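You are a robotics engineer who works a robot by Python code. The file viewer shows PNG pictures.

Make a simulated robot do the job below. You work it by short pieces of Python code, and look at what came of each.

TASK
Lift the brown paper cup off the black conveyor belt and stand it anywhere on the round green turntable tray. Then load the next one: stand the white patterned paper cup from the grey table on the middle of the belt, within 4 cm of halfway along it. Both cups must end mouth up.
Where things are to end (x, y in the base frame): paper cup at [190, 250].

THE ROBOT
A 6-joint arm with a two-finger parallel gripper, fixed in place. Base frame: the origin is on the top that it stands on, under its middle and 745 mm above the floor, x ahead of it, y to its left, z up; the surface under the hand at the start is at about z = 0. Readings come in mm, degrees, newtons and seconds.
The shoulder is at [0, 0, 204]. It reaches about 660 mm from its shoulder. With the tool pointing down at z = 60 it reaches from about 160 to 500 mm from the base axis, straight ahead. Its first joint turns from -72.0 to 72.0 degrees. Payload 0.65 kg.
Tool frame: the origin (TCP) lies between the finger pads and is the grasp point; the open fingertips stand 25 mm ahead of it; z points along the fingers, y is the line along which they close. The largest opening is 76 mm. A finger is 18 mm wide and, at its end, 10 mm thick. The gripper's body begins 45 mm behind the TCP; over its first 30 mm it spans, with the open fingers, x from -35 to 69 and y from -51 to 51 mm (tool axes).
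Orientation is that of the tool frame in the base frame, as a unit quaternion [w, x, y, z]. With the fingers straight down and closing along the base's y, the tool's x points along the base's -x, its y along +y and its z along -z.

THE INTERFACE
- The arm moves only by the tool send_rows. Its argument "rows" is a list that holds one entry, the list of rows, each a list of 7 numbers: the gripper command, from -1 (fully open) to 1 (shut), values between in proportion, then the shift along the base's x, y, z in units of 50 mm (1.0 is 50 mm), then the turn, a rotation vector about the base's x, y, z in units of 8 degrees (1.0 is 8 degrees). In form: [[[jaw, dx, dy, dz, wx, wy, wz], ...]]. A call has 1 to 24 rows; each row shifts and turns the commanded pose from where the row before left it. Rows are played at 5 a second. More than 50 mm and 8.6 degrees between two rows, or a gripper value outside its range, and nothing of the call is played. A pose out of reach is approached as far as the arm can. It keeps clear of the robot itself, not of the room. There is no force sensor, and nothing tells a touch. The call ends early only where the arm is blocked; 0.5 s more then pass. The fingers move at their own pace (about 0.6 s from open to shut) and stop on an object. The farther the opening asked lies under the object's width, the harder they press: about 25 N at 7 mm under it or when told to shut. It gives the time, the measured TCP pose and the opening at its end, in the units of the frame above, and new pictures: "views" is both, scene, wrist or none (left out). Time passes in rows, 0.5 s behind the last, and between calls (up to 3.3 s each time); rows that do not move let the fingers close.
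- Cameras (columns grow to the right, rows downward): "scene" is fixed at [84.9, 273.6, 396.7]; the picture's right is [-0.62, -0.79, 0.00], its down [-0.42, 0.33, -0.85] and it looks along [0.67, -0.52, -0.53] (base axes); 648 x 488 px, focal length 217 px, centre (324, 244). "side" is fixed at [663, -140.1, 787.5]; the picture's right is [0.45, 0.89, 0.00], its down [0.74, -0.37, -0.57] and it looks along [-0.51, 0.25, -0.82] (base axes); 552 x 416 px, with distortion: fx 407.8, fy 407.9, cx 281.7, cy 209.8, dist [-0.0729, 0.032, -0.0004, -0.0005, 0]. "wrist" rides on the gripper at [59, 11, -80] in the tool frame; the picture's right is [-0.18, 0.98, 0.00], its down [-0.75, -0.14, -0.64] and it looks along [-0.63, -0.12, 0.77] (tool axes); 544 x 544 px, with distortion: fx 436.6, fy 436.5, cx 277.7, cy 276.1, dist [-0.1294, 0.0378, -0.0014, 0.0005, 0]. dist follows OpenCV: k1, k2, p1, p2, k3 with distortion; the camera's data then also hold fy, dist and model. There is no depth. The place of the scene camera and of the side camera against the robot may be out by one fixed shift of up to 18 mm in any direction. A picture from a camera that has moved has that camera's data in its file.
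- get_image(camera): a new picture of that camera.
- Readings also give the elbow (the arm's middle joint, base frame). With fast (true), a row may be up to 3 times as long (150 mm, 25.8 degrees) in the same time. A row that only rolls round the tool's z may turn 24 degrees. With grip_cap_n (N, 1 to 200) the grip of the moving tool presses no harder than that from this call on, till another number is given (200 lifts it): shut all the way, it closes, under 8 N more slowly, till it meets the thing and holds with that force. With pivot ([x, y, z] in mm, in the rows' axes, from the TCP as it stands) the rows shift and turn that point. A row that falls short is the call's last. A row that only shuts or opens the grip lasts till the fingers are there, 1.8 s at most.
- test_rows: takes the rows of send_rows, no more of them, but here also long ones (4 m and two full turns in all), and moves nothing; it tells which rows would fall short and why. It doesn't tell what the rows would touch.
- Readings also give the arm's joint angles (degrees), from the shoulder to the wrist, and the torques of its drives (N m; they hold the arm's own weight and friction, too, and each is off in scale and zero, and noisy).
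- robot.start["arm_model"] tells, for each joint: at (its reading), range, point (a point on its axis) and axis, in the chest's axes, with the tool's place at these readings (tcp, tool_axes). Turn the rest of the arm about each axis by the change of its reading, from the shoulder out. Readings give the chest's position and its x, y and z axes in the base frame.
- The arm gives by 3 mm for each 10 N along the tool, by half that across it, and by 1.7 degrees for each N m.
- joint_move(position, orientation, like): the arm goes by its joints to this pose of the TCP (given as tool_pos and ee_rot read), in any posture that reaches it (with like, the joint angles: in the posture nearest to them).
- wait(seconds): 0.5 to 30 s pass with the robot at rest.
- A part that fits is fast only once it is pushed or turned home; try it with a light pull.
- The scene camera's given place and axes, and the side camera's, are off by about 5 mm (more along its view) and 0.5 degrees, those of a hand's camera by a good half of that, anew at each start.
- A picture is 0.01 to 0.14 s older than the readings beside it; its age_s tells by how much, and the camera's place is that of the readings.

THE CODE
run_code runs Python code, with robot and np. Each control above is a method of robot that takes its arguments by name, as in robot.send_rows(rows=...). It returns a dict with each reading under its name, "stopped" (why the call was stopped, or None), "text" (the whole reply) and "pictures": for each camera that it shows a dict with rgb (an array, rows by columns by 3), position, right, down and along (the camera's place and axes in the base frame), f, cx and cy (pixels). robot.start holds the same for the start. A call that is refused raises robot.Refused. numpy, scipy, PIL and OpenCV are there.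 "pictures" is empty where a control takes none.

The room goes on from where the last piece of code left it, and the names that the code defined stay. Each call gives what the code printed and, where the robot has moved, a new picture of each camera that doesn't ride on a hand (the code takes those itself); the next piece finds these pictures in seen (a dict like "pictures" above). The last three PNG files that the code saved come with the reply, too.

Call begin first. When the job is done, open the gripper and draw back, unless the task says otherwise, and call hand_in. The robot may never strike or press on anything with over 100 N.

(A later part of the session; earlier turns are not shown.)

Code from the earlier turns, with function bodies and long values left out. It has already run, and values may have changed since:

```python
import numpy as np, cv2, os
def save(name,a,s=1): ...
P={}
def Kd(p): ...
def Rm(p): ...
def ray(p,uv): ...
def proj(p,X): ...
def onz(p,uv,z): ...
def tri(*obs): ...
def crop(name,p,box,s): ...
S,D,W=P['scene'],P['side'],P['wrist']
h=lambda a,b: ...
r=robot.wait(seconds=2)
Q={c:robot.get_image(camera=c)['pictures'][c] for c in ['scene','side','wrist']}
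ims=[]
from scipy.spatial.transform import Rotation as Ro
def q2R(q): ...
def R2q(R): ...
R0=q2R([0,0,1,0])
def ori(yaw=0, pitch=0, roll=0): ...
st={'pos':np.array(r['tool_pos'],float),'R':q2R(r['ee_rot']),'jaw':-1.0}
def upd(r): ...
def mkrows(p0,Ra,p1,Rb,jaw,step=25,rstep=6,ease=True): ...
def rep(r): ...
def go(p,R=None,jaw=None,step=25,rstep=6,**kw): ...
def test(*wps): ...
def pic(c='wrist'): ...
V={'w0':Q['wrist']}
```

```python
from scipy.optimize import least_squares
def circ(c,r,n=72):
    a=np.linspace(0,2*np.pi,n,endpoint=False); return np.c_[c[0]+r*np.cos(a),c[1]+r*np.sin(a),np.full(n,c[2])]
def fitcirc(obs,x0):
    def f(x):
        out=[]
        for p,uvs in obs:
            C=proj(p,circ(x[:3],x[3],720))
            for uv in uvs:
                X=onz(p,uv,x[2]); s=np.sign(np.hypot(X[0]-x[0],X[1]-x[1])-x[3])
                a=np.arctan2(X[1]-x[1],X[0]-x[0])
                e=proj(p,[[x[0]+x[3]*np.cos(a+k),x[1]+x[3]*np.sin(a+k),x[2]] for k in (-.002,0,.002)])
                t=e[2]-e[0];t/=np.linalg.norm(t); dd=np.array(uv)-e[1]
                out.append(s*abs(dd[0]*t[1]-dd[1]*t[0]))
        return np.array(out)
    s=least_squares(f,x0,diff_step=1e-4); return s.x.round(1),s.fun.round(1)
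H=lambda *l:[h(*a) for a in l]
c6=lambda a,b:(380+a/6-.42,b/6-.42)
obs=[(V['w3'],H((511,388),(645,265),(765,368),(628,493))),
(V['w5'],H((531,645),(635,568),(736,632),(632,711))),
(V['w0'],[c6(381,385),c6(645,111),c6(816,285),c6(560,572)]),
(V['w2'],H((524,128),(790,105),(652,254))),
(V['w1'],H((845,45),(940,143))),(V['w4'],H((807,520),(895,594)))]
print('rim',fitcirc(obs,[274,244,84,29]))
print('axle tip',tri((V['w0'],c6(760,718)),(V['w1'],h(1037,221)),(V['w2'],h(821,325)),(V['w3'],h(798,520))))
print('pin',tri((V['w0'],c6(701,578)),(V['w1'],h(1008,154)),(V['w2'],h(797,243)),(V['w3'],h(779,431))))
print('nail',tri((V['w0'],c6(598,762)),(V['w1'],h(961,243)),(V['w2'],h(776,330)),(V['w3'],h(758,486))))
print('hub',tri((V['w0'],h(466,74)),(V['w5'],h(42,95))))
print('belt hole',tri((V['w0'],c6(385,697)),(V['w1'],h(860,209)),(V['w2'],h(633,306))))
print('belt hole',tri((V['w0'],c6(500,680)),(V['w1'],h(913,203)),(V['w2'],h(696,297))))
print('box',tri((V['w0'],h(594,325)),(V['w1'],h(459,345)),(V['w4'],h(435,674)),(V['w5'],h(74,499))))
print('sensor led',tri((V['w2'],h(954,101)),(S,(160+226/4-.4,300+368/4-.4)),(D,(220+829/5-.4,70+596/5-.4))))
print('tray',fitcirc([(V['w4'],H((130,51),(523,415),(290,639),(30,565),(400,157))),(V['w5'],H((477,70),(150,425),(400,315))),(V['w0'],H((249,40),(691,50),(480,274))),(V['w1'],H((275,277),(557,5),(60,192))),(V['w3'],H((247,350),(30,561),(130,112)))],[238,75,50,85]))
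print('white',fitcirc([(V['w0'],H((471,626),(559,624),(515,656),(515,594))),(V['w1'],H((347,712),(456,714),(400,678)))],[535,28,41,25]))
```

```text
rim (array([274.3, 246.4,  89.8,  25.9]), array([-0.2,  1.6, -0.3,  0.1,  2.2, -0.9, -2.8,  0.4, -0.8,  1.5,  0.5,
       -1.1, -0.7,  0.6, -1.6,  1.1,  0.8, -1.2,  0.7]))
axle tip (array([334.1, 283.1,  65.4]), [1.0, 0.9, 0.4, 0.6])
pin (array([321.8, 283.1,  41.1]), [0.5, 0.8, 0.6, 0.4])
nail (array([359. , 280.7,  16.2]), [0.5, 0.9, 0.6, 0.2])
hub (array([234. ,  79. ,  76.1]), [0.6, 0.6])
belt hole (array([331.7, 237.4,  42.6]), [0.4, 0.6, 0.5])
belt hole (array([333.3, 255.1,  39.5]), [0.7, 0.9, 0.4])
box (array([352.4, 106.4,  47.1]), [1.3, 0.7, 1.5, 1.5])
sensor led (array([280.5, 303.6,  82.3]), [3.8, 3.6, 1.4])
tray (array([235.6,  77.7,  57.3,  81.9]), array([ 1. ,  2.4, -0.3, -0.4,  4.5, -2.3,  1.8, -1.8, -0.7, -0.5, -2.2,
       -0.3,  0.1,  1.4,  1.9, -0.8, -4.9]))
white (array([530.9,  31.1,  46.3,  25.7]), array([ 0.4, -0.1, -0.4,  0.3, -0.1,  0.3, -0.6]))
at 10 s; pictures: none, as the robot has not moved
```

```python
r=st['r']; p=V['w5']
Rt=st['R'].as_matrix()
camT=Rt.T@(p['position']-st['pos']); camR=Rt.T@Rm(p)
print(camT,camR)
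im=cv2.resize(V['w3']['rgb'],None,fx=2,fy=2,interpolation=cv2.INTER_CUBIC)
for sy in (-1,1):
    for z in (25,0,-25):
        for x in (-9,9):
            for y in (38.15,48.15):
                uv=proj(p,st['pos']+Rt@np.array([x,sy*y,z]))[0]
                cv2.circle(im,(int(uv[0]*2+.5),int(uv[1]*2+.5)),3,(255,0,0) if y<40 else (255,255,0),-1)
save('a.png',im)
# features
sift=cv2.SIFT_create(contrastThreshold=0.015)
mask=np.full((544,544),255,np.uint8)
cv2.fillPoly(mask,[np.array([(0,320),(95,185),(135,185),(157,240),(112,375),(478,328),(410,200),(412,132),(465,128),(544,205),(544,544),(0,544)])],0)
def feats(p):
    g=cv2.cvtColor(p['rgb'],cv2.COLOR_RGB2GRAY); return sift.detectAndCompute(g,mask)
def matches(keys):
    F={k:feats(V[k]) for k in keys}; M=[]
    for i,a in enumerate(keys):
        for b in keys[i+1:]:
            ms=cv2.BFMatcher().knnMatch(F[a][1],F[b][1],k=2);n=0
            for m,m2 in ms:
                if m.distance<0.75*m2.distance:
                    ua,ub=F[a][0][m.queryIdx].pt,F[b][0][m.trainIdx].pt
                    X,e=tri((V[a],ua),(V[b],ub))
                    if max(e)<3 and -30<X[2]<110: M.append((a,ua,b,ub,X));n+=1
            print(a,b,n,end='; ')
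    return M
M=matches(list(V))
```

```text
[ 60.99012209  12.24003778 -78.70728354] [[-0.18533992 -0.75139527 -0.63328461]
 [ 0.9826667  -0.14069378 -0.12068117]
 [ 0.00163903 -0.64465478  0.76446727]]
w0 w1 209; w0 w2 38; w0 w3 7; w0 w4 30; w0 w5 12; w1 w2 43; w1 w3 2; w1 w4 25; w1 w5 6; w2 w3 23; w2 w4 5; w2 w5 4; w3 w4 17; w3 w5 40; w4 w5 43;
at 10 s; pictures: a.png
```

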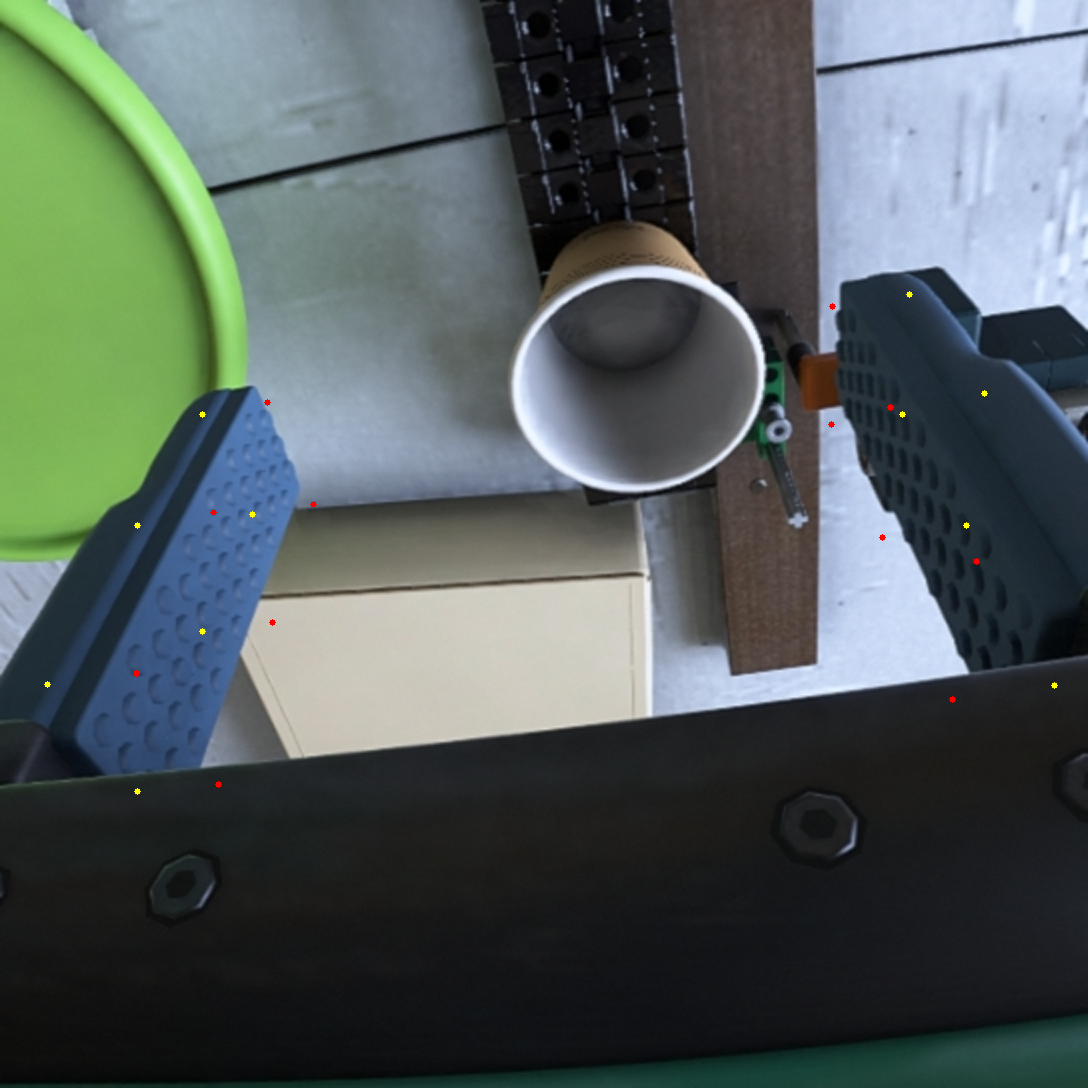

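```python
test(([235,150,165],ori(yaw=90)),([274,246,150],ori(yaw=90)),([274,246,82],ori(yaw=90)))
go([240,70,175],ori(yaw=90))
robot.wait(seconds=0.5)
V['w6']=pic(); save('a.png',V['w6']['rgb'],2)
go([255,160,175],ori(yaw=90))
robot.wait(seconds=0.5)
V['w7']=pic(); save('b.png',V['w7']['rgb'],2)
go([274,240,150],ori(yaw=90))
r=robot.wait(seconds=0.5); upd(r); rep(r)
V['w8']=pic(); save('c.png',V['w8']['rgb'],2)
p=V['w8'];Rt=st['R'].as_matrix()
camT=Rt.T@(p['position']-st['pos']); camR=Rt.T@Rm(p)
print(camT,camR)
```

```text
every row is in reach
t 12.7 pos [239.1, 68.7, 174.3] q [-0.001, -0.707, 0.707, 0.002] w 76.3 J [-15.9, -12.1, 0.0, 107.0, 0.2, 90.2, -74.2] stopped None
t 14.9 pos [254.7, 160.5, 174.8] q [0.001, -0.707, 0.707, 0.001] w 76.3 J [-32.1, 2.9, 0.0, 108.0, 0.1, 89.8, -57.8] stopped None
t 17.0 pos [275.1, 240.7, 151.4] q [0.001, -0.707, 0.707, 0.001] w 76.3 J [-41.1, 22.9, 0.0, 110.9, 0.1, 89.8, -48.8] stopped None
t 17.5 pos [274.8, 240.4, 151.2] q [0.002, -0.707, 0.707, 0.002] w 76.3 J [-41.1, 22.8, 0.0, 111.0, 0.1, 89.7, -48.8] stopped None
[ 59.76169914  12.3        -77.63935417] [[-0.18548628 -0.75304965 -0.63127642]
 [ 0.9826     -0.1402     -0.1215    ]
 [ 0.00294947 -0.64294979  0.76598381]]
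at 17 s; pictures: scene, side, a.png, b.png, c.png
```

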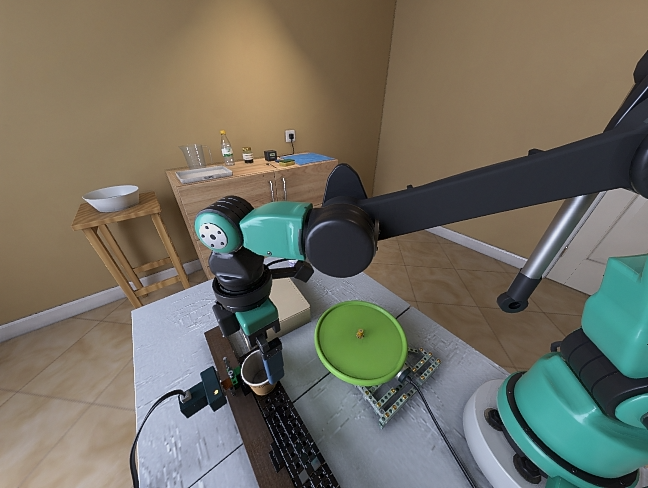

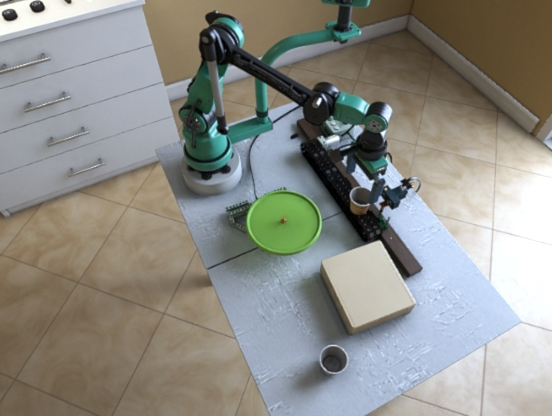

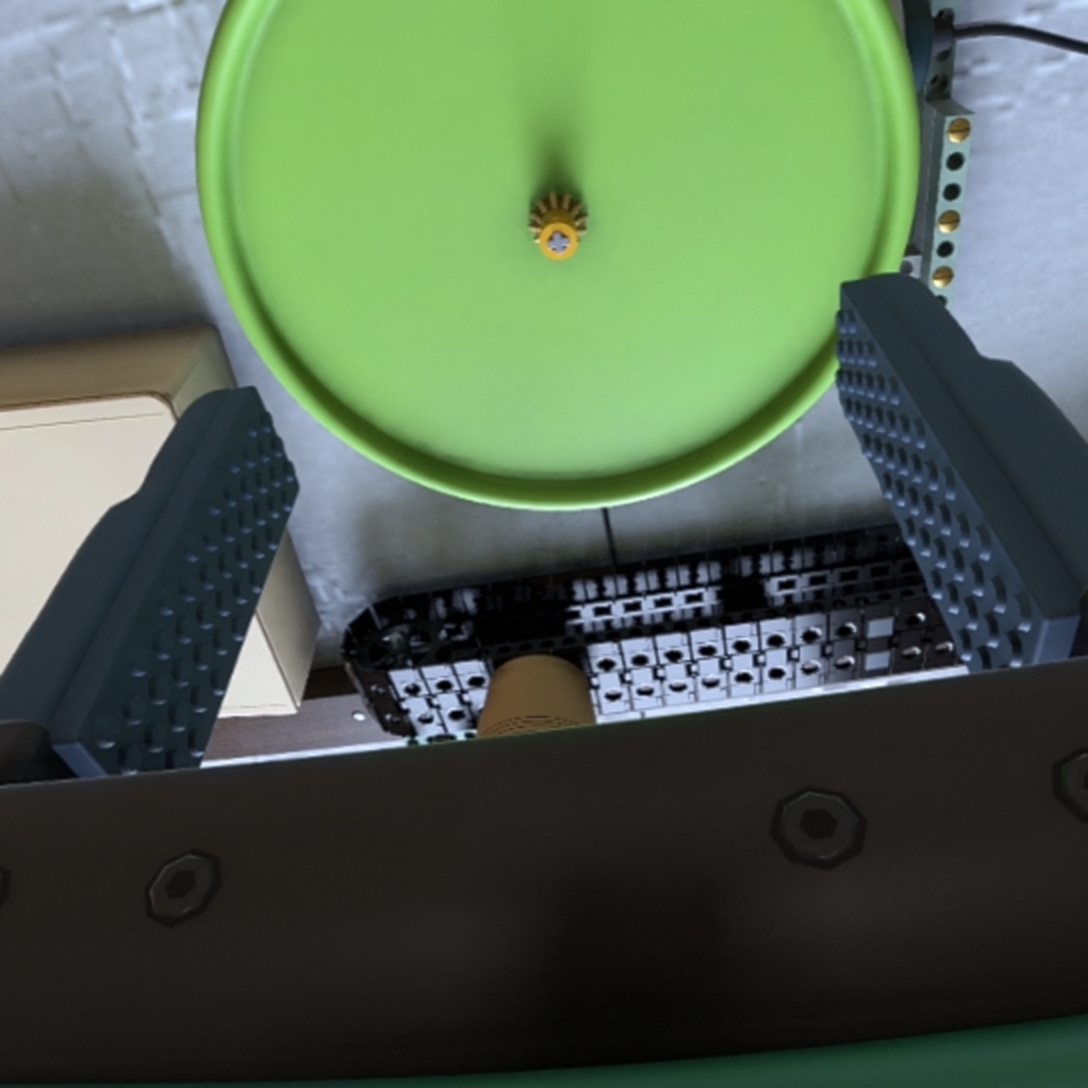

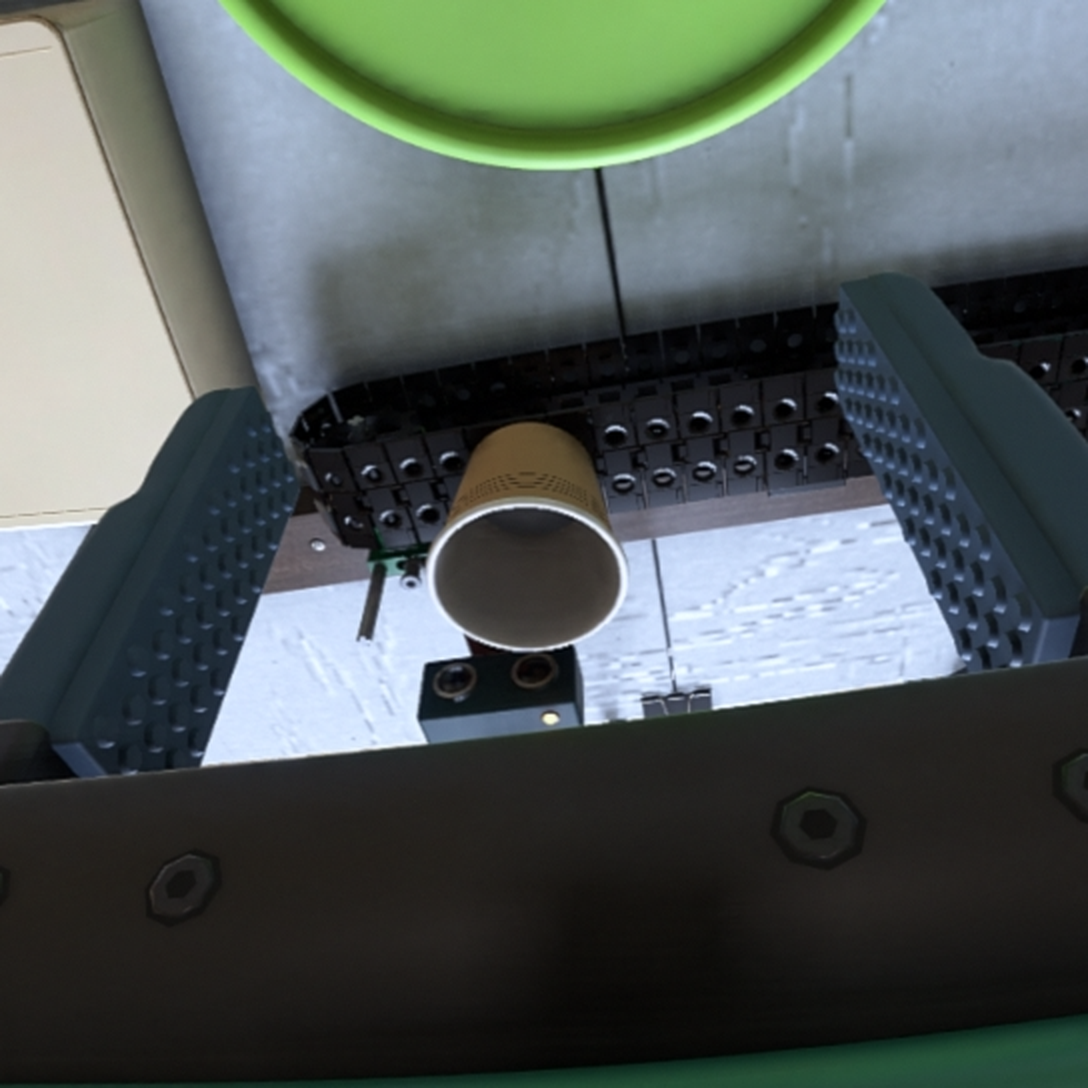

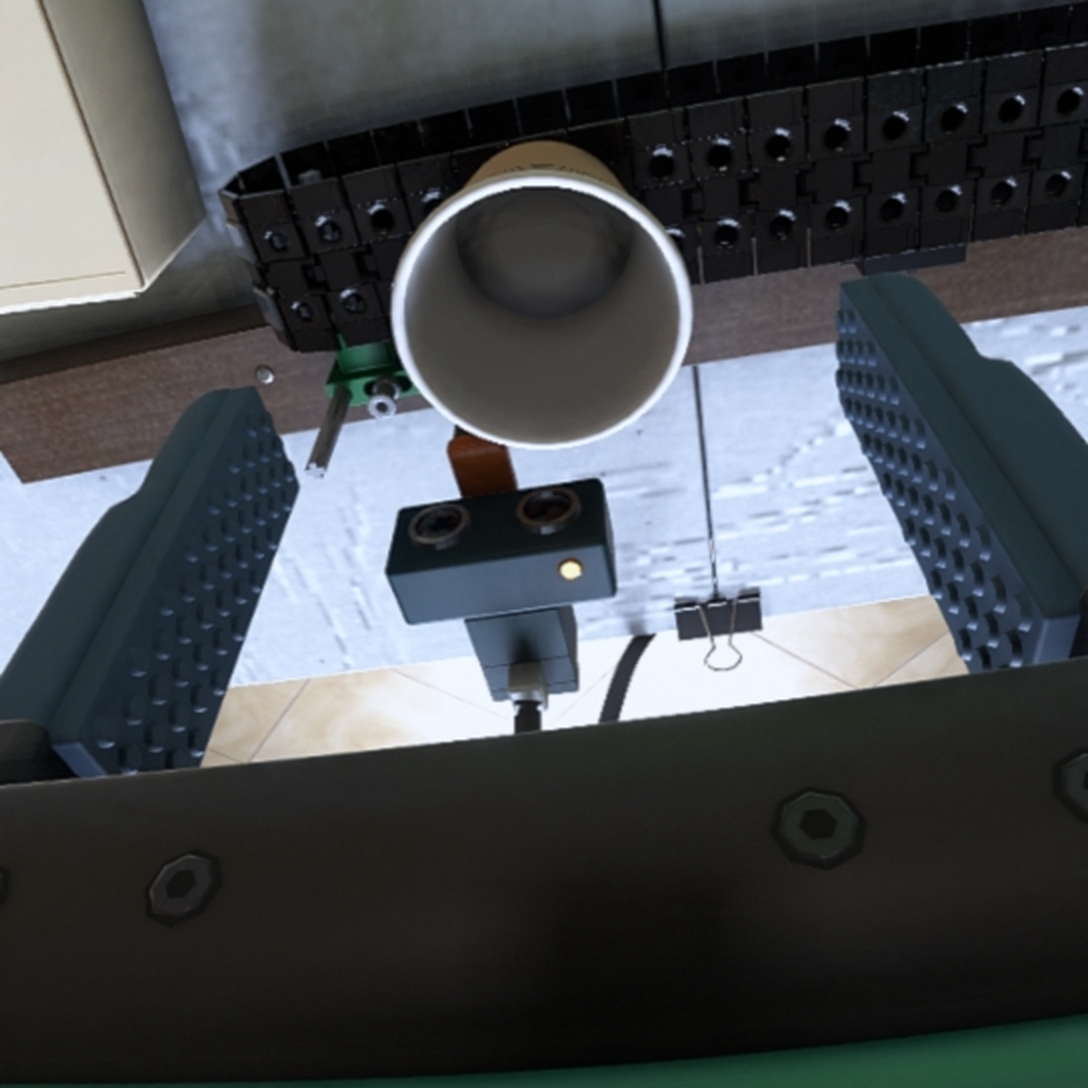

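```python
keys=list(V)
M=matches(keys)
rng=np.random.default_rng(0)
# thin out
from collections import defaultdict
g=defaultdict(list)
for m in M: g[(m[0],m[2])].append(m)
M2=[]
for k,l in g.items():
    idx=rng.permutation(len(l))[:25]; M2+=[l[i] for i in idx]
ties={'axle':{'w0':c6(760,718),'w1':h(1037,221),'w2':h(821,325),'w3':h(798,520),'w7':h(365,638),'w8':h(315,470)},
'pin':{'w0':c6(701,578),'w1':h(1008,154),'w2':h(797,243),'w3':h(779,431),'w7':h(410,581),'w8':h(382,406)},
'nail':{'w0':c6(598,762),'w1':h(961,243),'w2':h(776,330),'w3':h(758,486),'w6':h(359,716),'w7':h(317,545),'w8':h(264,374)},
'hub':{'w0':h(466,74),'w5':h(42,95),'w6':h(558,241)},
'led':{'w2':h(954,101),'w7':h(550,718),'w8':h(570,569)},
'plank':{'w2':h(836,545),'w3':h(817,664),'w8':h(22,483)}}
rimobs={'w3':H((511,388),(645,265),(765,368),(628,493)),'w5':H((531,645),(635,568),(736,632),(632,711)),
'w0':[c6(381,385),c6(645,111),c6(816,285),c6(560,572)],'w2':H((524,128),(790,105),(652,254)),'w1':H((845,45),(940,143)),'w4':H((807,520),(895,594)),
'w7':H((427,578),(525,498),(629,575),(530,651)),'w8':H((391,310),(535,171),(692,310),(548,449))}
def adj(p,he,dv=np.zeros(6)):
    R=Rm(p); q=dict(p)
    R2=R@Ro.from_rotvec(np.radians(he[3:]+dv[3:])).as_matrix()
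    q['position']=np.array(p['position'])+R@he[:3]+dv[:3]
    q['right'],q['down'],q['along']=R2[:,0],R2[:,1],R2[:,2]; return q
def nrm(p,uv):
    K,d=Kd(p); n=cv2.undistortPointsIter(np.array([[uv]],float),K,d,None,None,(3,50,1e-9))[0,0]; return np.array([n[0],n[1],1.])
tracks=[[(m[0],nrm(V[m[0]],m[1])),(m[2],nrm(V[m[2]],m[3]))] for m in M2]
nS=len(tracks)
tracks+=[[(k,nrm(V[k],uv)) for k,uv in t.items()] for t in ties.values()]
ti=np.array([i for i,t in enumerate(tracks) for o in t]); vi=np.array([keys.index(o[0]) for t in tracks for o in t]); N=np.array([o[1] for t in tracks for o in t])
rN={k:np.array([nrm(V[k],uv) for uv in l]) for k,l in rimobs.items()}
def solve_pts(Cs,Rs):
    v=np.einsum('nij,nj->ni',Rs[vi],N); v/=np.linalg.norm(v,axis=1)[:,None]
    Mm=np.eye(3)-v[:,:,None]*v[:,None,:]
    A=np.zeros((len(tracks),3,3));b=np.zeros((len(tracks),3))
    np.add.at(A,ti,Mm);np.add.at(b,ti,np.einsum('nij,nj->ni',Mm,Cs[vi]))
    return np.linalg.solve(A,b[:,:,None])[:,:,0]
def res(x,full=False):
    he=x[:6];rim=x[6:10];dv=x[10:].reshape(-1,6)
    q=[adj(V[k],he,dv[i]) for i,k in enumerate(keys)]
    Cs=np.array([a['position'] for a in q]);Rs=np.array([Rm(a) for a in q])
    X=solve_pts(Cs,Rs)
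    c=np.einsum('nji,nj->ni',Rs[vi],X[ti]-Cs[vi])
    e=(c[:,:2]/c[:,2:]-N[:,:2])*436/0.5
    er=[]
    for k,n in rN.items():
        i=keys.index(k); v=n@Rs[i].T; t=(rim[2]-Cs[i][2])/v[:,2]; Y=Cs[i]+v*t[:,None]
        er+=list((np.hypot(Y[:,0]-rim[0],Y[:,1]-rim[1])-rim[3])/0.3)
    if full: return q,X,e,np.array(er)
    return np.r_[e.ravel(),er,he[:3]/3,he[3:]/0.3,(dv[:,:3]/0.7).ravel(),(dv[:,3:]/0.15).ravel()]
x0=np.r_[np.zeros(6),274,246,90,26,np.zeros(6*len(keys))]
s=least_squares(res,x0,loss='soft_l1')
print();print('he',s.x[:6].round(2),'rim',s.x[6:10].round(1));print(s.x[10:].reshape(-1,6).round(2))
q,X,e,er=res(s.x,True); HE=s.x[:6]; A=dict(zip(keys,q))
print('med',np.median(np.abs(e))*.5,(er*.3).round(1))
for k,Y in zip(ties,X[nS:]): print(k,Y.round(1))
Z=X[:nS]; t=Z[Z[:,2]<8]; print('table z',np.median(t[:,2]),len(t), np.linalg.lstsq(np.c_[t[:,:2],np.ones(len(t))],t[:,2],rcond=None)[0])
```

```text
w0 w1 209; w0 w2 38; w0 w3 7; w0 w4 30; w0 w5 12; w0 w6 27; w0 w7 20; w0 w8 18; w1 w2 43; w1 w3 2; w1 w4 25; w1 w5 6; w1 w6 31; w1 w7 10; w1 w8 30; w2 w3 23; w2 w4 5; w2 w5 4; w2 w6 6; w2 w7 10; w2 w8 18; w3 w4 17; w3 w5 40; w3 w6 0; w3 w7 3; w3 w8 10; w4 w5 43; w4 w6 5; w4 w7 17; w4 w8 10; w5 w6 7; w5 w7 36; w5 w8 18; w6 w7 11; w6 w8 2; w7 w8 83; 
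he [ 0.69  1.69  1.51 -0.09  0.1   0.4 ] rim [276.8 247.4  90.8  25.8]
[[ 0.09 -0.89 -1.05  0.    0.06 -0.02]
 [-0.19  0.5  -0.21  0.16 -0.02 -0.07]
 [ 0.24  0.1  -0.05 -0.09 -0.04  0.02]
 [ 0.32  0.17 -0.89 -0.13  0.06  0.04]
 [-0.63  0.13  0.46  0.02 -0.07 -0.08]
 [ 0.46 -0.55 -0.05  0.02  0.12  0.17]
 [-0.12 -0.95  0.72 -0.04 -0.    0.09]
 [ 0.15  0.82  0.31  0.15  0.04  0.05]
 [-0.44  0.23  0.29 -0.08 -0.13 -0.09]]
med 0.08324053522242303 [-0.2  0.5 -0.2  0.1  0.1  0.2 -0.2 -0.4 -0.   0.1 -0.2  0.1 -0.3  0.2
  0.   0.3  0.1  0.3  0.4 -0.2 -0.6 -0.3  1.  -0.3 -0.1  0.1 -0. ]
axle [337.2 284.   66.2]
pin [325.1 284.2  41.9]
nail [362.5 281.8  16.8]
hub [238.   79.2  68.6]
led [282.5 306.5  87.7]
plank [456.1 301.8  15.1]
table z -1.621259617021933 385 [-1.37889360e-02 -1.07079392e-06  3.09933965e+00]
at 17 s; pictures: none, as the robot has not moved
```

```python
def ortho(p,x0,x1,y0,y1,z,s=4):
    xs=np.arange(x0,x1,1/s);ys=np.arange(y1,y0,-1/s)
    XX,YY=np.meshgrid(xs,ys); uv=proj(p,np.c_[XX.ravel(),YY.ravel(),np.full(XX.size,z)]).astype(np.float32)
    return cv2.remap(p['rgb'],uv[:,0].reshape(XX.shape),uv[:,1].reshape(XX.shape),cv2.INTER_CUBIC)
for a,b,c in [((661,163),(615,433),(568,194)),((720,154),(657,428),(558,140)),((778,146),(700,422),(548,84)),((727,234),(664,477),(637,126)),((783,226),(704,470),(629,68))]:
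    print(tri((A['w8'],h(*a)),(A['w7'],h(*b)),(A['w3'],h(*c))))
bz=np.array([Y for Y in Z if 228<Y[1]<268 and 25<Y[2]<50 and Y[0]<330]); print(len(bz),np.percentile(bz[:,2],[10,25,50,75,90]))
print('tray outer',fitcirc([(A['w4'],H((130,51),(523,415),(290,639),(30,565),(400,157))),(A['w5'],H((477,70),(150,425),(400,315))),(A['w0'],H((249,40),(691,50),(480,274))),(A['w1'],H((275,277),(557,5),(60,192))),(A['w3'],H((247,350),(30,561),(130,112))),(A['w6'],H((196,160),(919,160),(560,511))),(A['w7'],H((560,170),(220,2),(885,2)))],[238,75,50,85]))
print('tray floor edge',fitcirc([(A['w4'],H((488,420),(290,613))),(A['w5'],H((433,70),(150,393))),(A['w1'],H((275,247),(520,5))),(A['w3'],H((207,350),(30,535))),(A['w6'],H((560,477))),(A['w7'],H((560,128)))],[238,75,50,75]))
crop('a.png',V['w5'],(0,0,80,80),10)
crop('b.png',V['w6'],(240,75,320,155),10)
save('c.png',np.vstack([np.clip(ortho(A[k],130,350,220,280,40,5).astype(float)*2,0,255).astype(np.uint8) for k in ['w3','w5','w7','w8']]))
```

```text
(array([250.5, 238.7,  44.1]), [0.2, 0.2, 0.1])
(array([238.4, 238.8,  44.7]), [0.2, 0.4, 0.3])
(array([226.4, 239. ,  45. ]), [0.2, 0.2, 0.3])
(array([238.4, 256.1,  44.7]), [0.3, 0.3, 0.2])
(array([226.4, 256.2,  44.4]), [0.2, 0.4, 0.2])
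13 [38.87231938 42.18772135 46.1457263  47.72209551 48.12965114]
tray outer (array([237.5,  79.7,  57.3,  81.7]), array([ 1.2,  0.2,  0.1,  0.9,  2.6,  0.7, -0. , -0.8, -0.9, -1.1, -0.8,
       -0.6,  0.5,  0.7,  2.7, -0.6, -4.9,  0. , -0.9, -0. ,  0. ,  0.2,
       -0.3]))
tray floor edge (array([237.4,  79.4,  55. ,  73.2]), array([ 0.4,  0.1,  0.2,  1.3, -0.6, -0.5, -0.7, -0. , -1.9,  1. ]))
at 17 s; pictures: a.png, b.png, c.png
```

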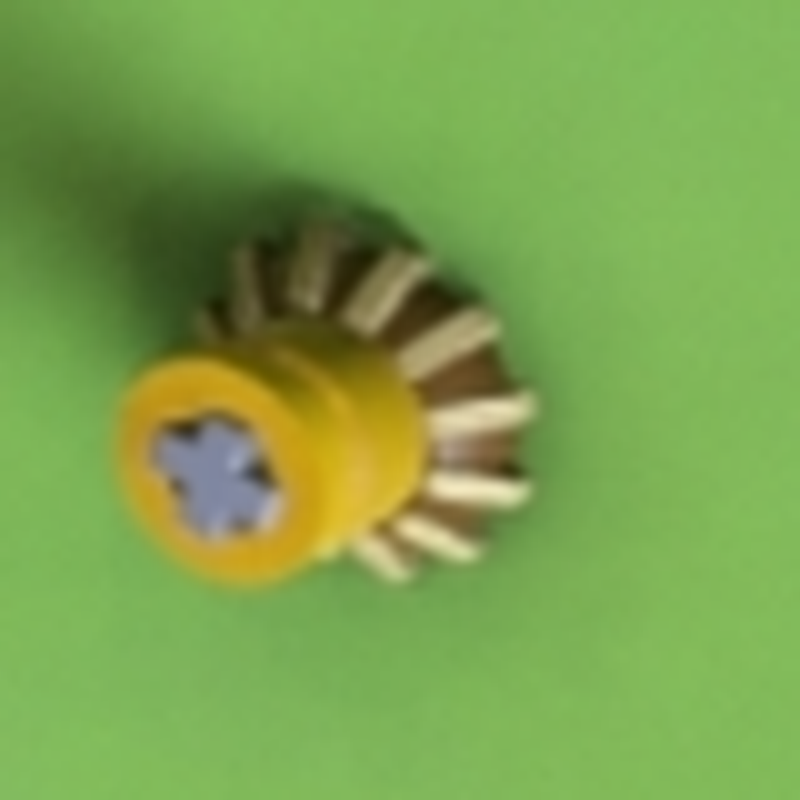

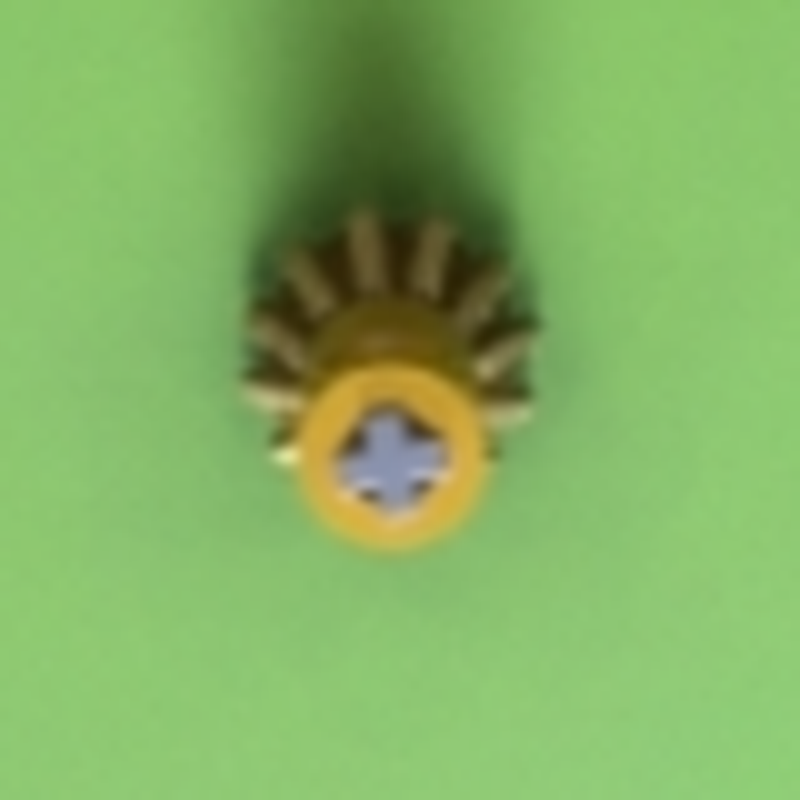

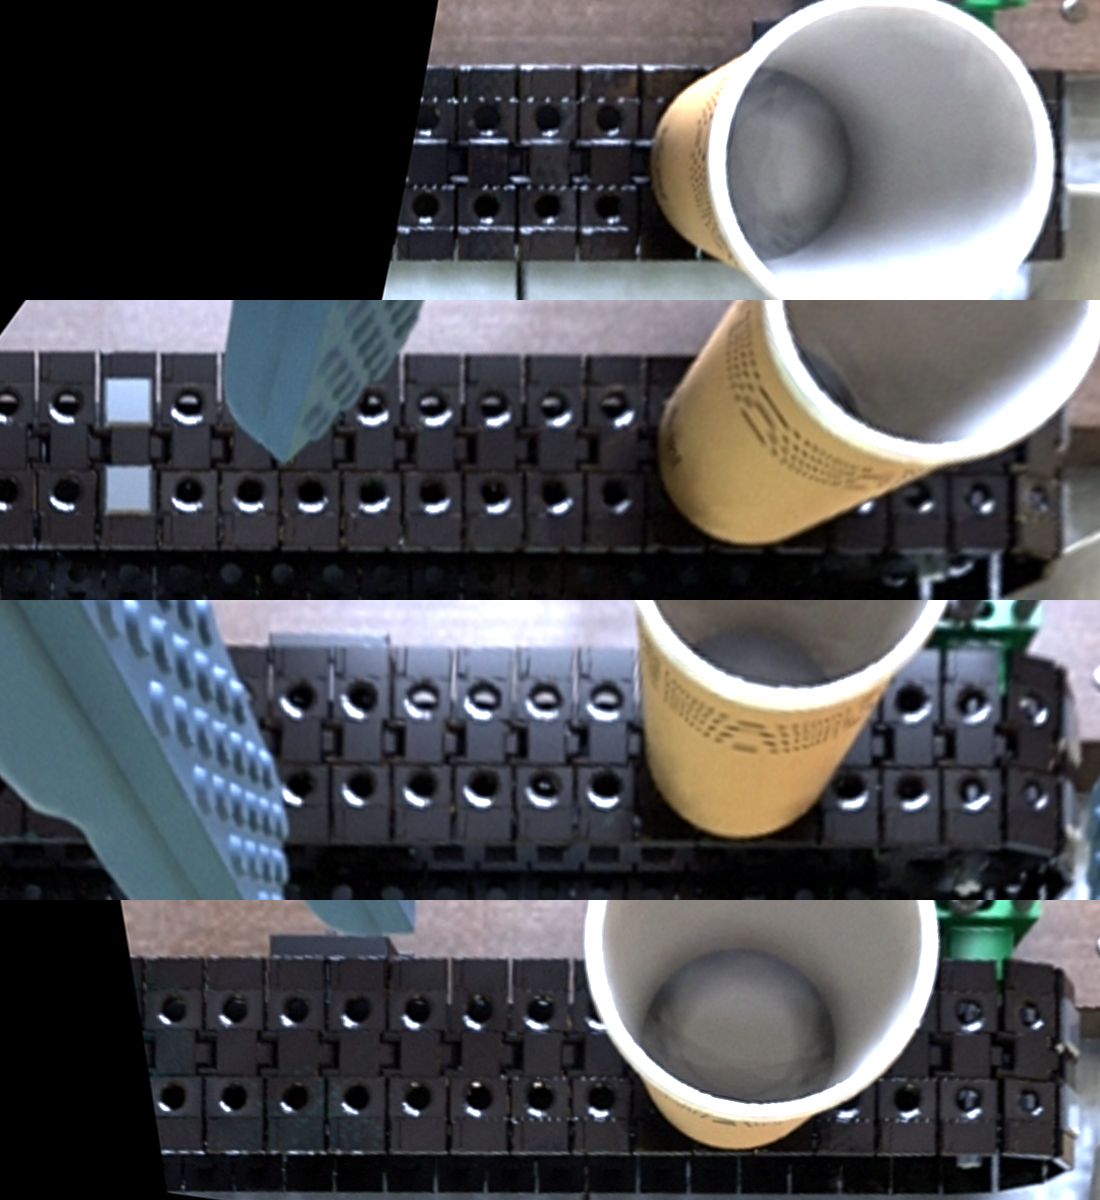

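```python
print(tri((A['w6'],(240+392/10-.45,75+357/10-.45)),(A['w5'],(365/10-.45,415/10-.45))))
def wp():
    return adj(pic(),HE)
def fine(p,R=None,n=2,**kw):
    for i in range(n):
        if np.linalg.norm(st['pos']-p)<1.0: break
        go(p,R,**kw)
Rg=ori(yaw=90)
go([276.8,247.4,122],Rg,step=15)
a=wp(); save('a.png',a['rgb'],2)
go([276.8,247.4,85],Rg,step=10)
b=wp(); 
im=cv2.resize(b['rgb'],None,fx=2,fy=2,interpolation=cv2.INTER_CUBIC)
for uv in proj(b,circ([276.8,247.4,90.8],25.8)): cv2.circle(im,(int(uv[0]*2+.5),int(uv[1]*2+.5)),2,(255,0,0),-1)
save('b.png',im)
```

```text
(array([238.1,  79.5,  55.6]), [0.5, 0.5])
t 18.7 pos [276.7, 246.7, 122.9] q [0.0, -0.706, 0.708, -0.003] w 76.3 J [-41.9, 27.8, 0.0, 117.6, -0.3, 90.0, -48.1] stopped None
t 20.3 pos [276.5, 246.8, 84.4] q [0.0, -0.706, 0.708, -0.003] w 76.3 J [-42.0, 33.8, 0.0, 126.9, -0.3, 90.0, -47.9] stopped None
at 20 s; pictures: scene, side, a.png, b.png
```

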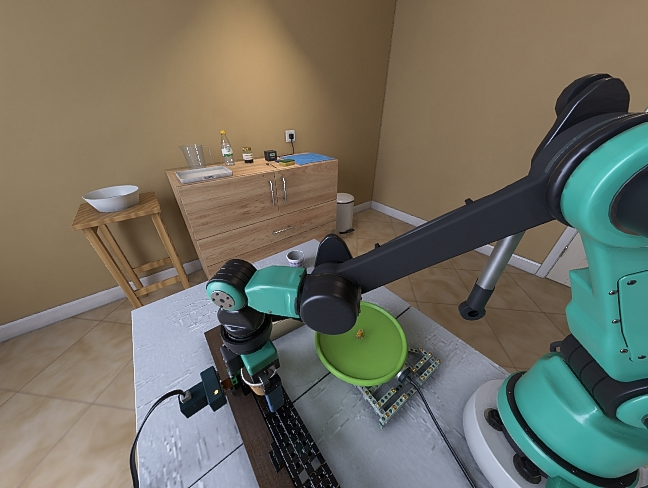

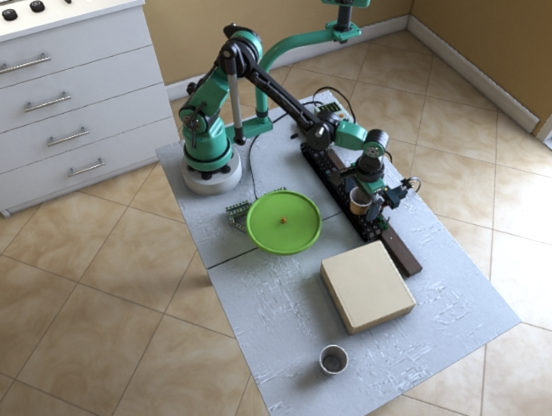

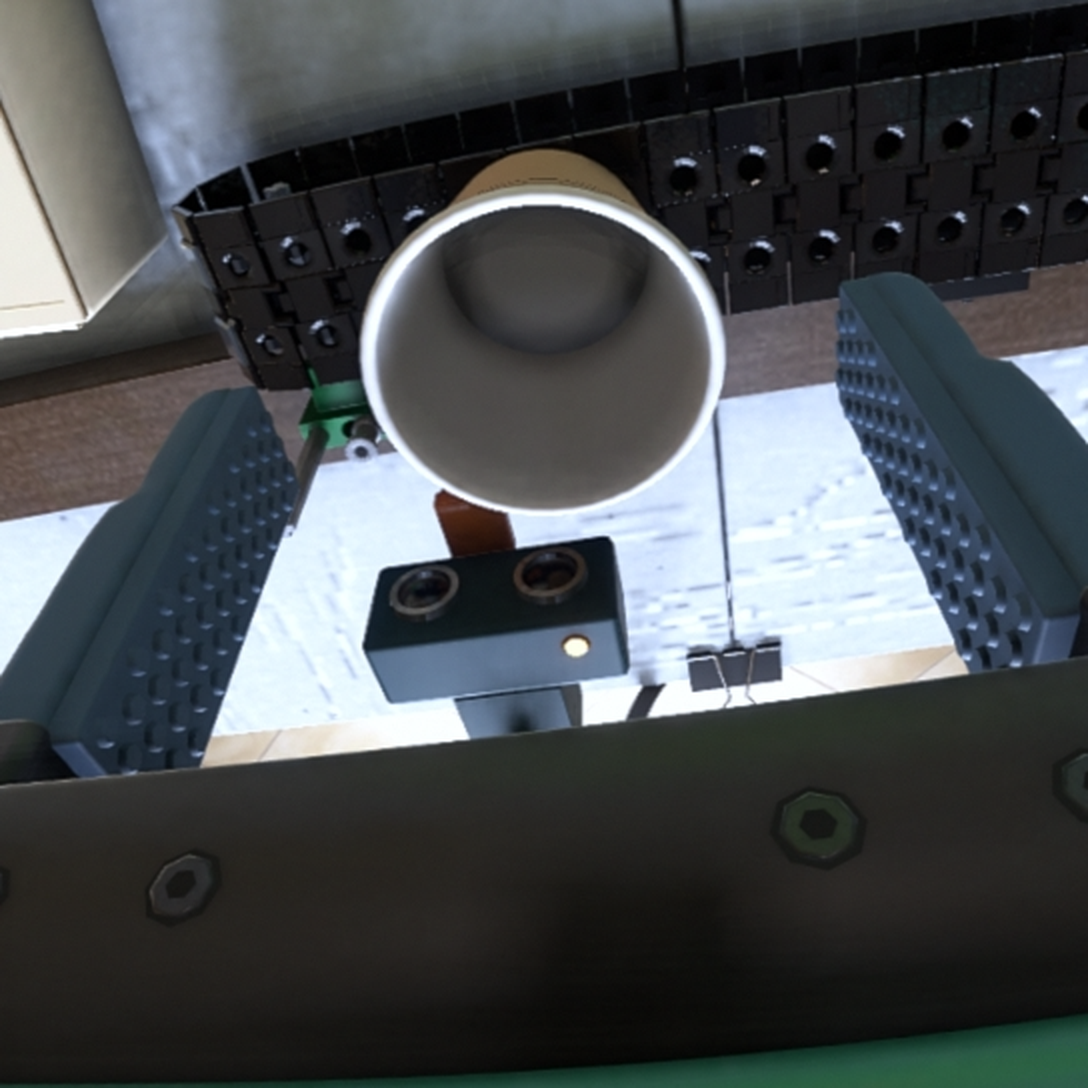

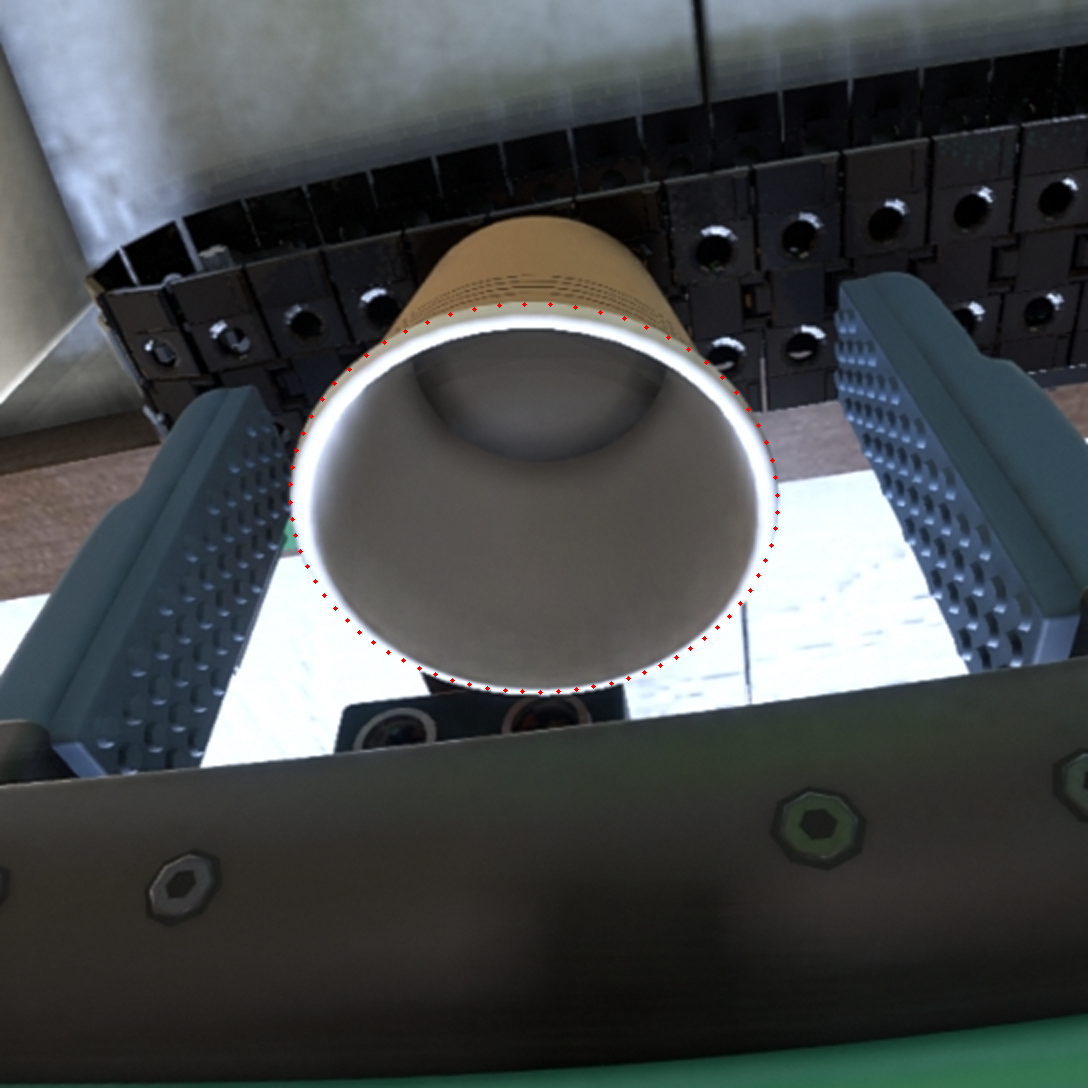

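```python
def hold(jaw,n=1,**kw):
    st['jaw']=jaw
    r=robot.send_rows(rows=[[[float(jaw),0,0,0,0,0,0]]*n],**kw); upd(r); rep(r); return r
hold(-0.55,2,grip_cap_n=3)
r=hold(1,6,grip_cap_n=3); print(r['text'])
g1=wp(); save('a.png',g1['rgb'],2); zg=st['pos'].copy()
```

```text
t 22.0 pos [276.6, 246.8, 84.3] q [0.0, -0.706, 0.708, -0.003] w 58.0 J [-42.0, 33.9, 0.0, 127.0, -0.3, 90.0, -47.9] stopped None
t 24.2 pos [276.7, 246.8, 84.8] q [0.0, -0.706, 0.708, 0.001] w 46.6 J [-41.9, 33.8, 0.0, 126.8, 0.0, 90.0, -48.0] stopped None
clock: 24.2
tool_pos: [276.7, 246.8, 84.8]
ee_rot: [0.0, -0.706, 0.708, 0.001]
gripper_width: 46.6
joint angles: [-41.9, 33.8, 0.0, 126.8, 0.0, 90.0, -48.0]
joint torques: [0.09, -7.25, -0.17, -3.53, 0.01, 0.02, 0.01]
elbow: [82.8, 72.8, 369.2]
joints allow a turn about the tool's z of: [220.0, -120.0]
chest position: [-0.3, -0.6, 203.9]
chest axes: [[1.0, 0.0, 0.0], [0.0, 1.0, 0.0], [0.0, 0.0, 1.0]]
at 24 s; pictures: scene, side, a.png
```

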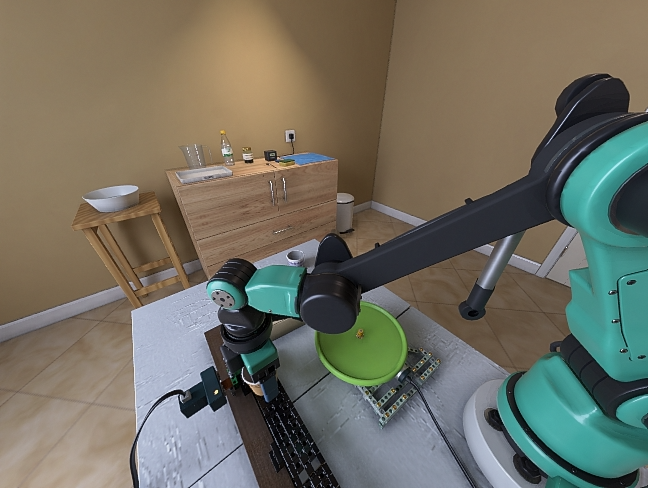

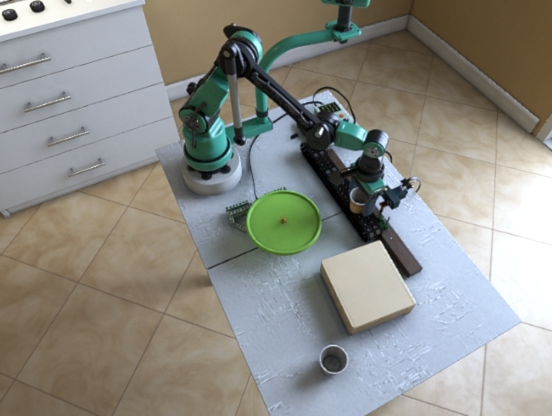

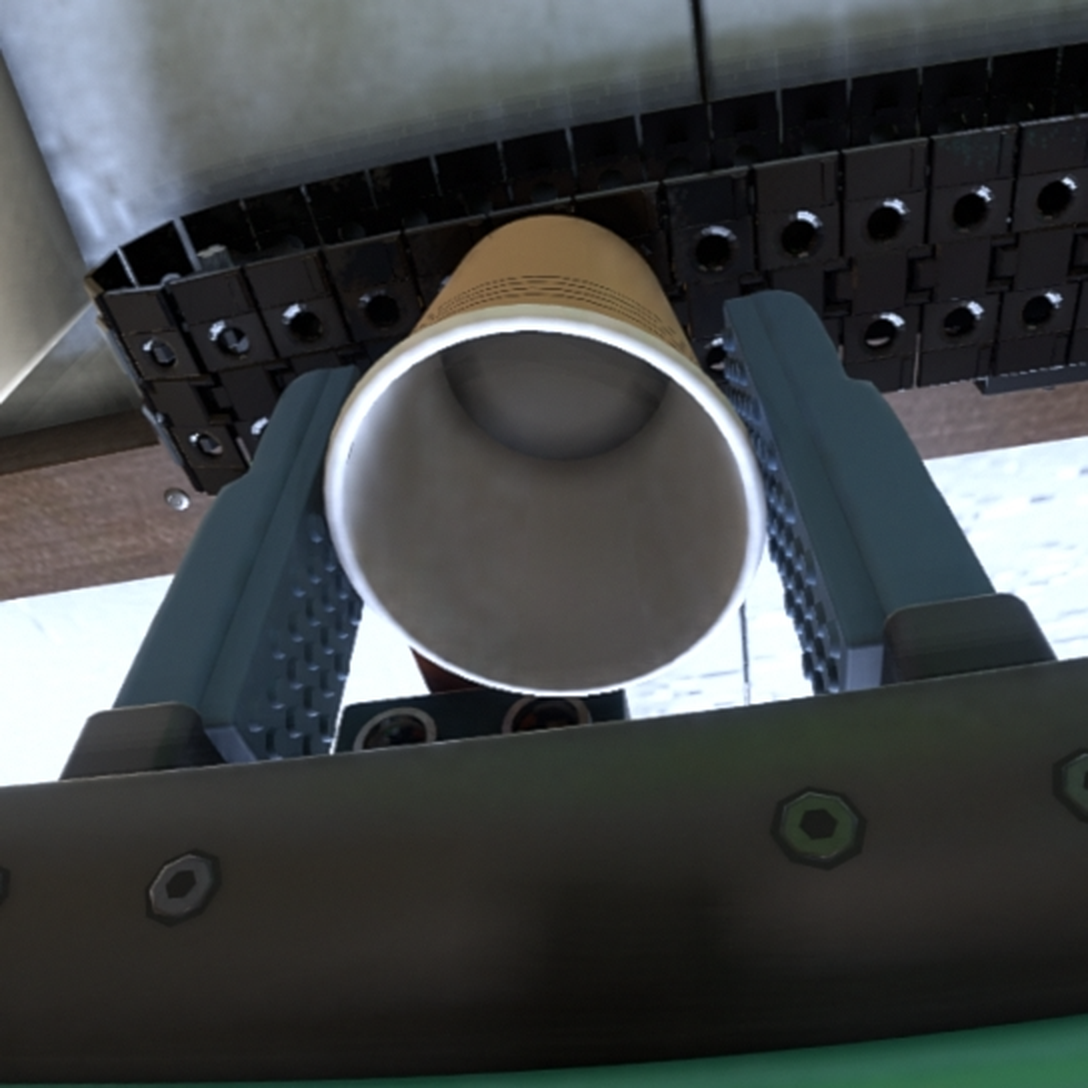

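```python
hold(1,3,grip_cap_n=2)
go([276.7,246.8,135],Rg,step=12)
g2=wp(); save('a.png',g2['rgb'],2)
```

```text
t 24.9 pos [276.6, 246.8, 84.8] q [0.0, -0.706, 0.708, 0.001] w 46.8 J [-41.9, 33.8, 0.0, 126.8, 0.0, 90.0, -48.0] stopped None
t 26.6 pos [275.4, 248.1, 133.7] q [0.0, 0.71, -0.704, 0.0] w 46.8 J [-41.8, 26.4, 0.0, 114.6, 0.0, 90.0, -48.6] stopped None
at 27 s; pictures: scene, side, a.png
```

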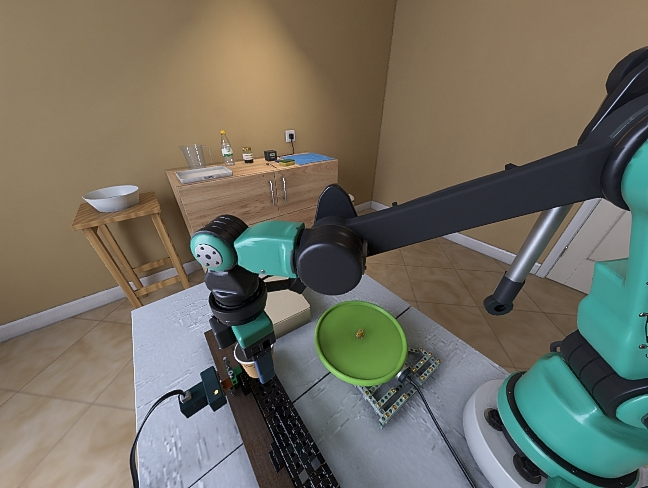

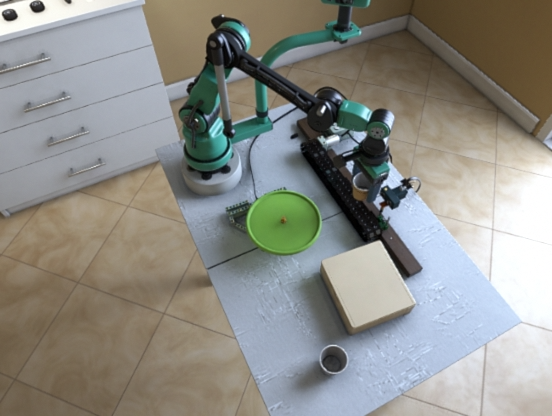

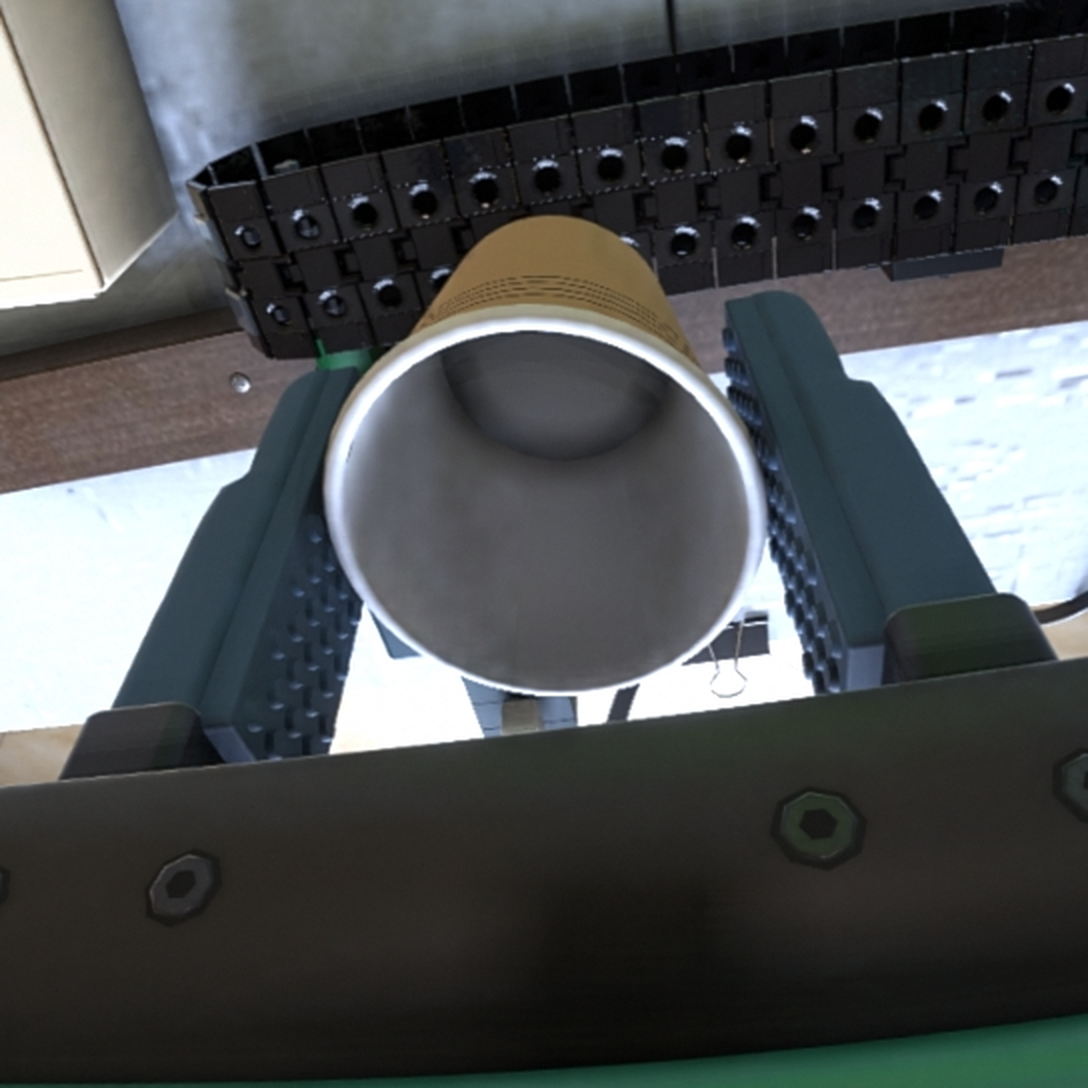

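```python
go([238,120,135],Rg,step=18)
go([238,120,101],Rg,step=9)
g3=wp(); save('a.png',g3['rgb'],2)
sc=pic('scene'); crop('b.png',sc,(290,280,430,400),7)
```

```text
t 29.0 pos [239.8, 119.3, 134.8] q [0.0, 0.707, -0.707, 0.0] w 46.8 J [-26.4, -1.3, 0.0, 120.9, 0.1, 89.9, -63.6] stopped None
t 30.6 pos [236.8, 119.0, 102.7] q [0.0, 0.707, -0.707, 0.0] w 46.8 J [-26.8, 5.2, 0.0, 132.5, 0.1, 89.9, -63.2] stopped None
at 31 s; pictures: scene, side, a.png, b.png
```

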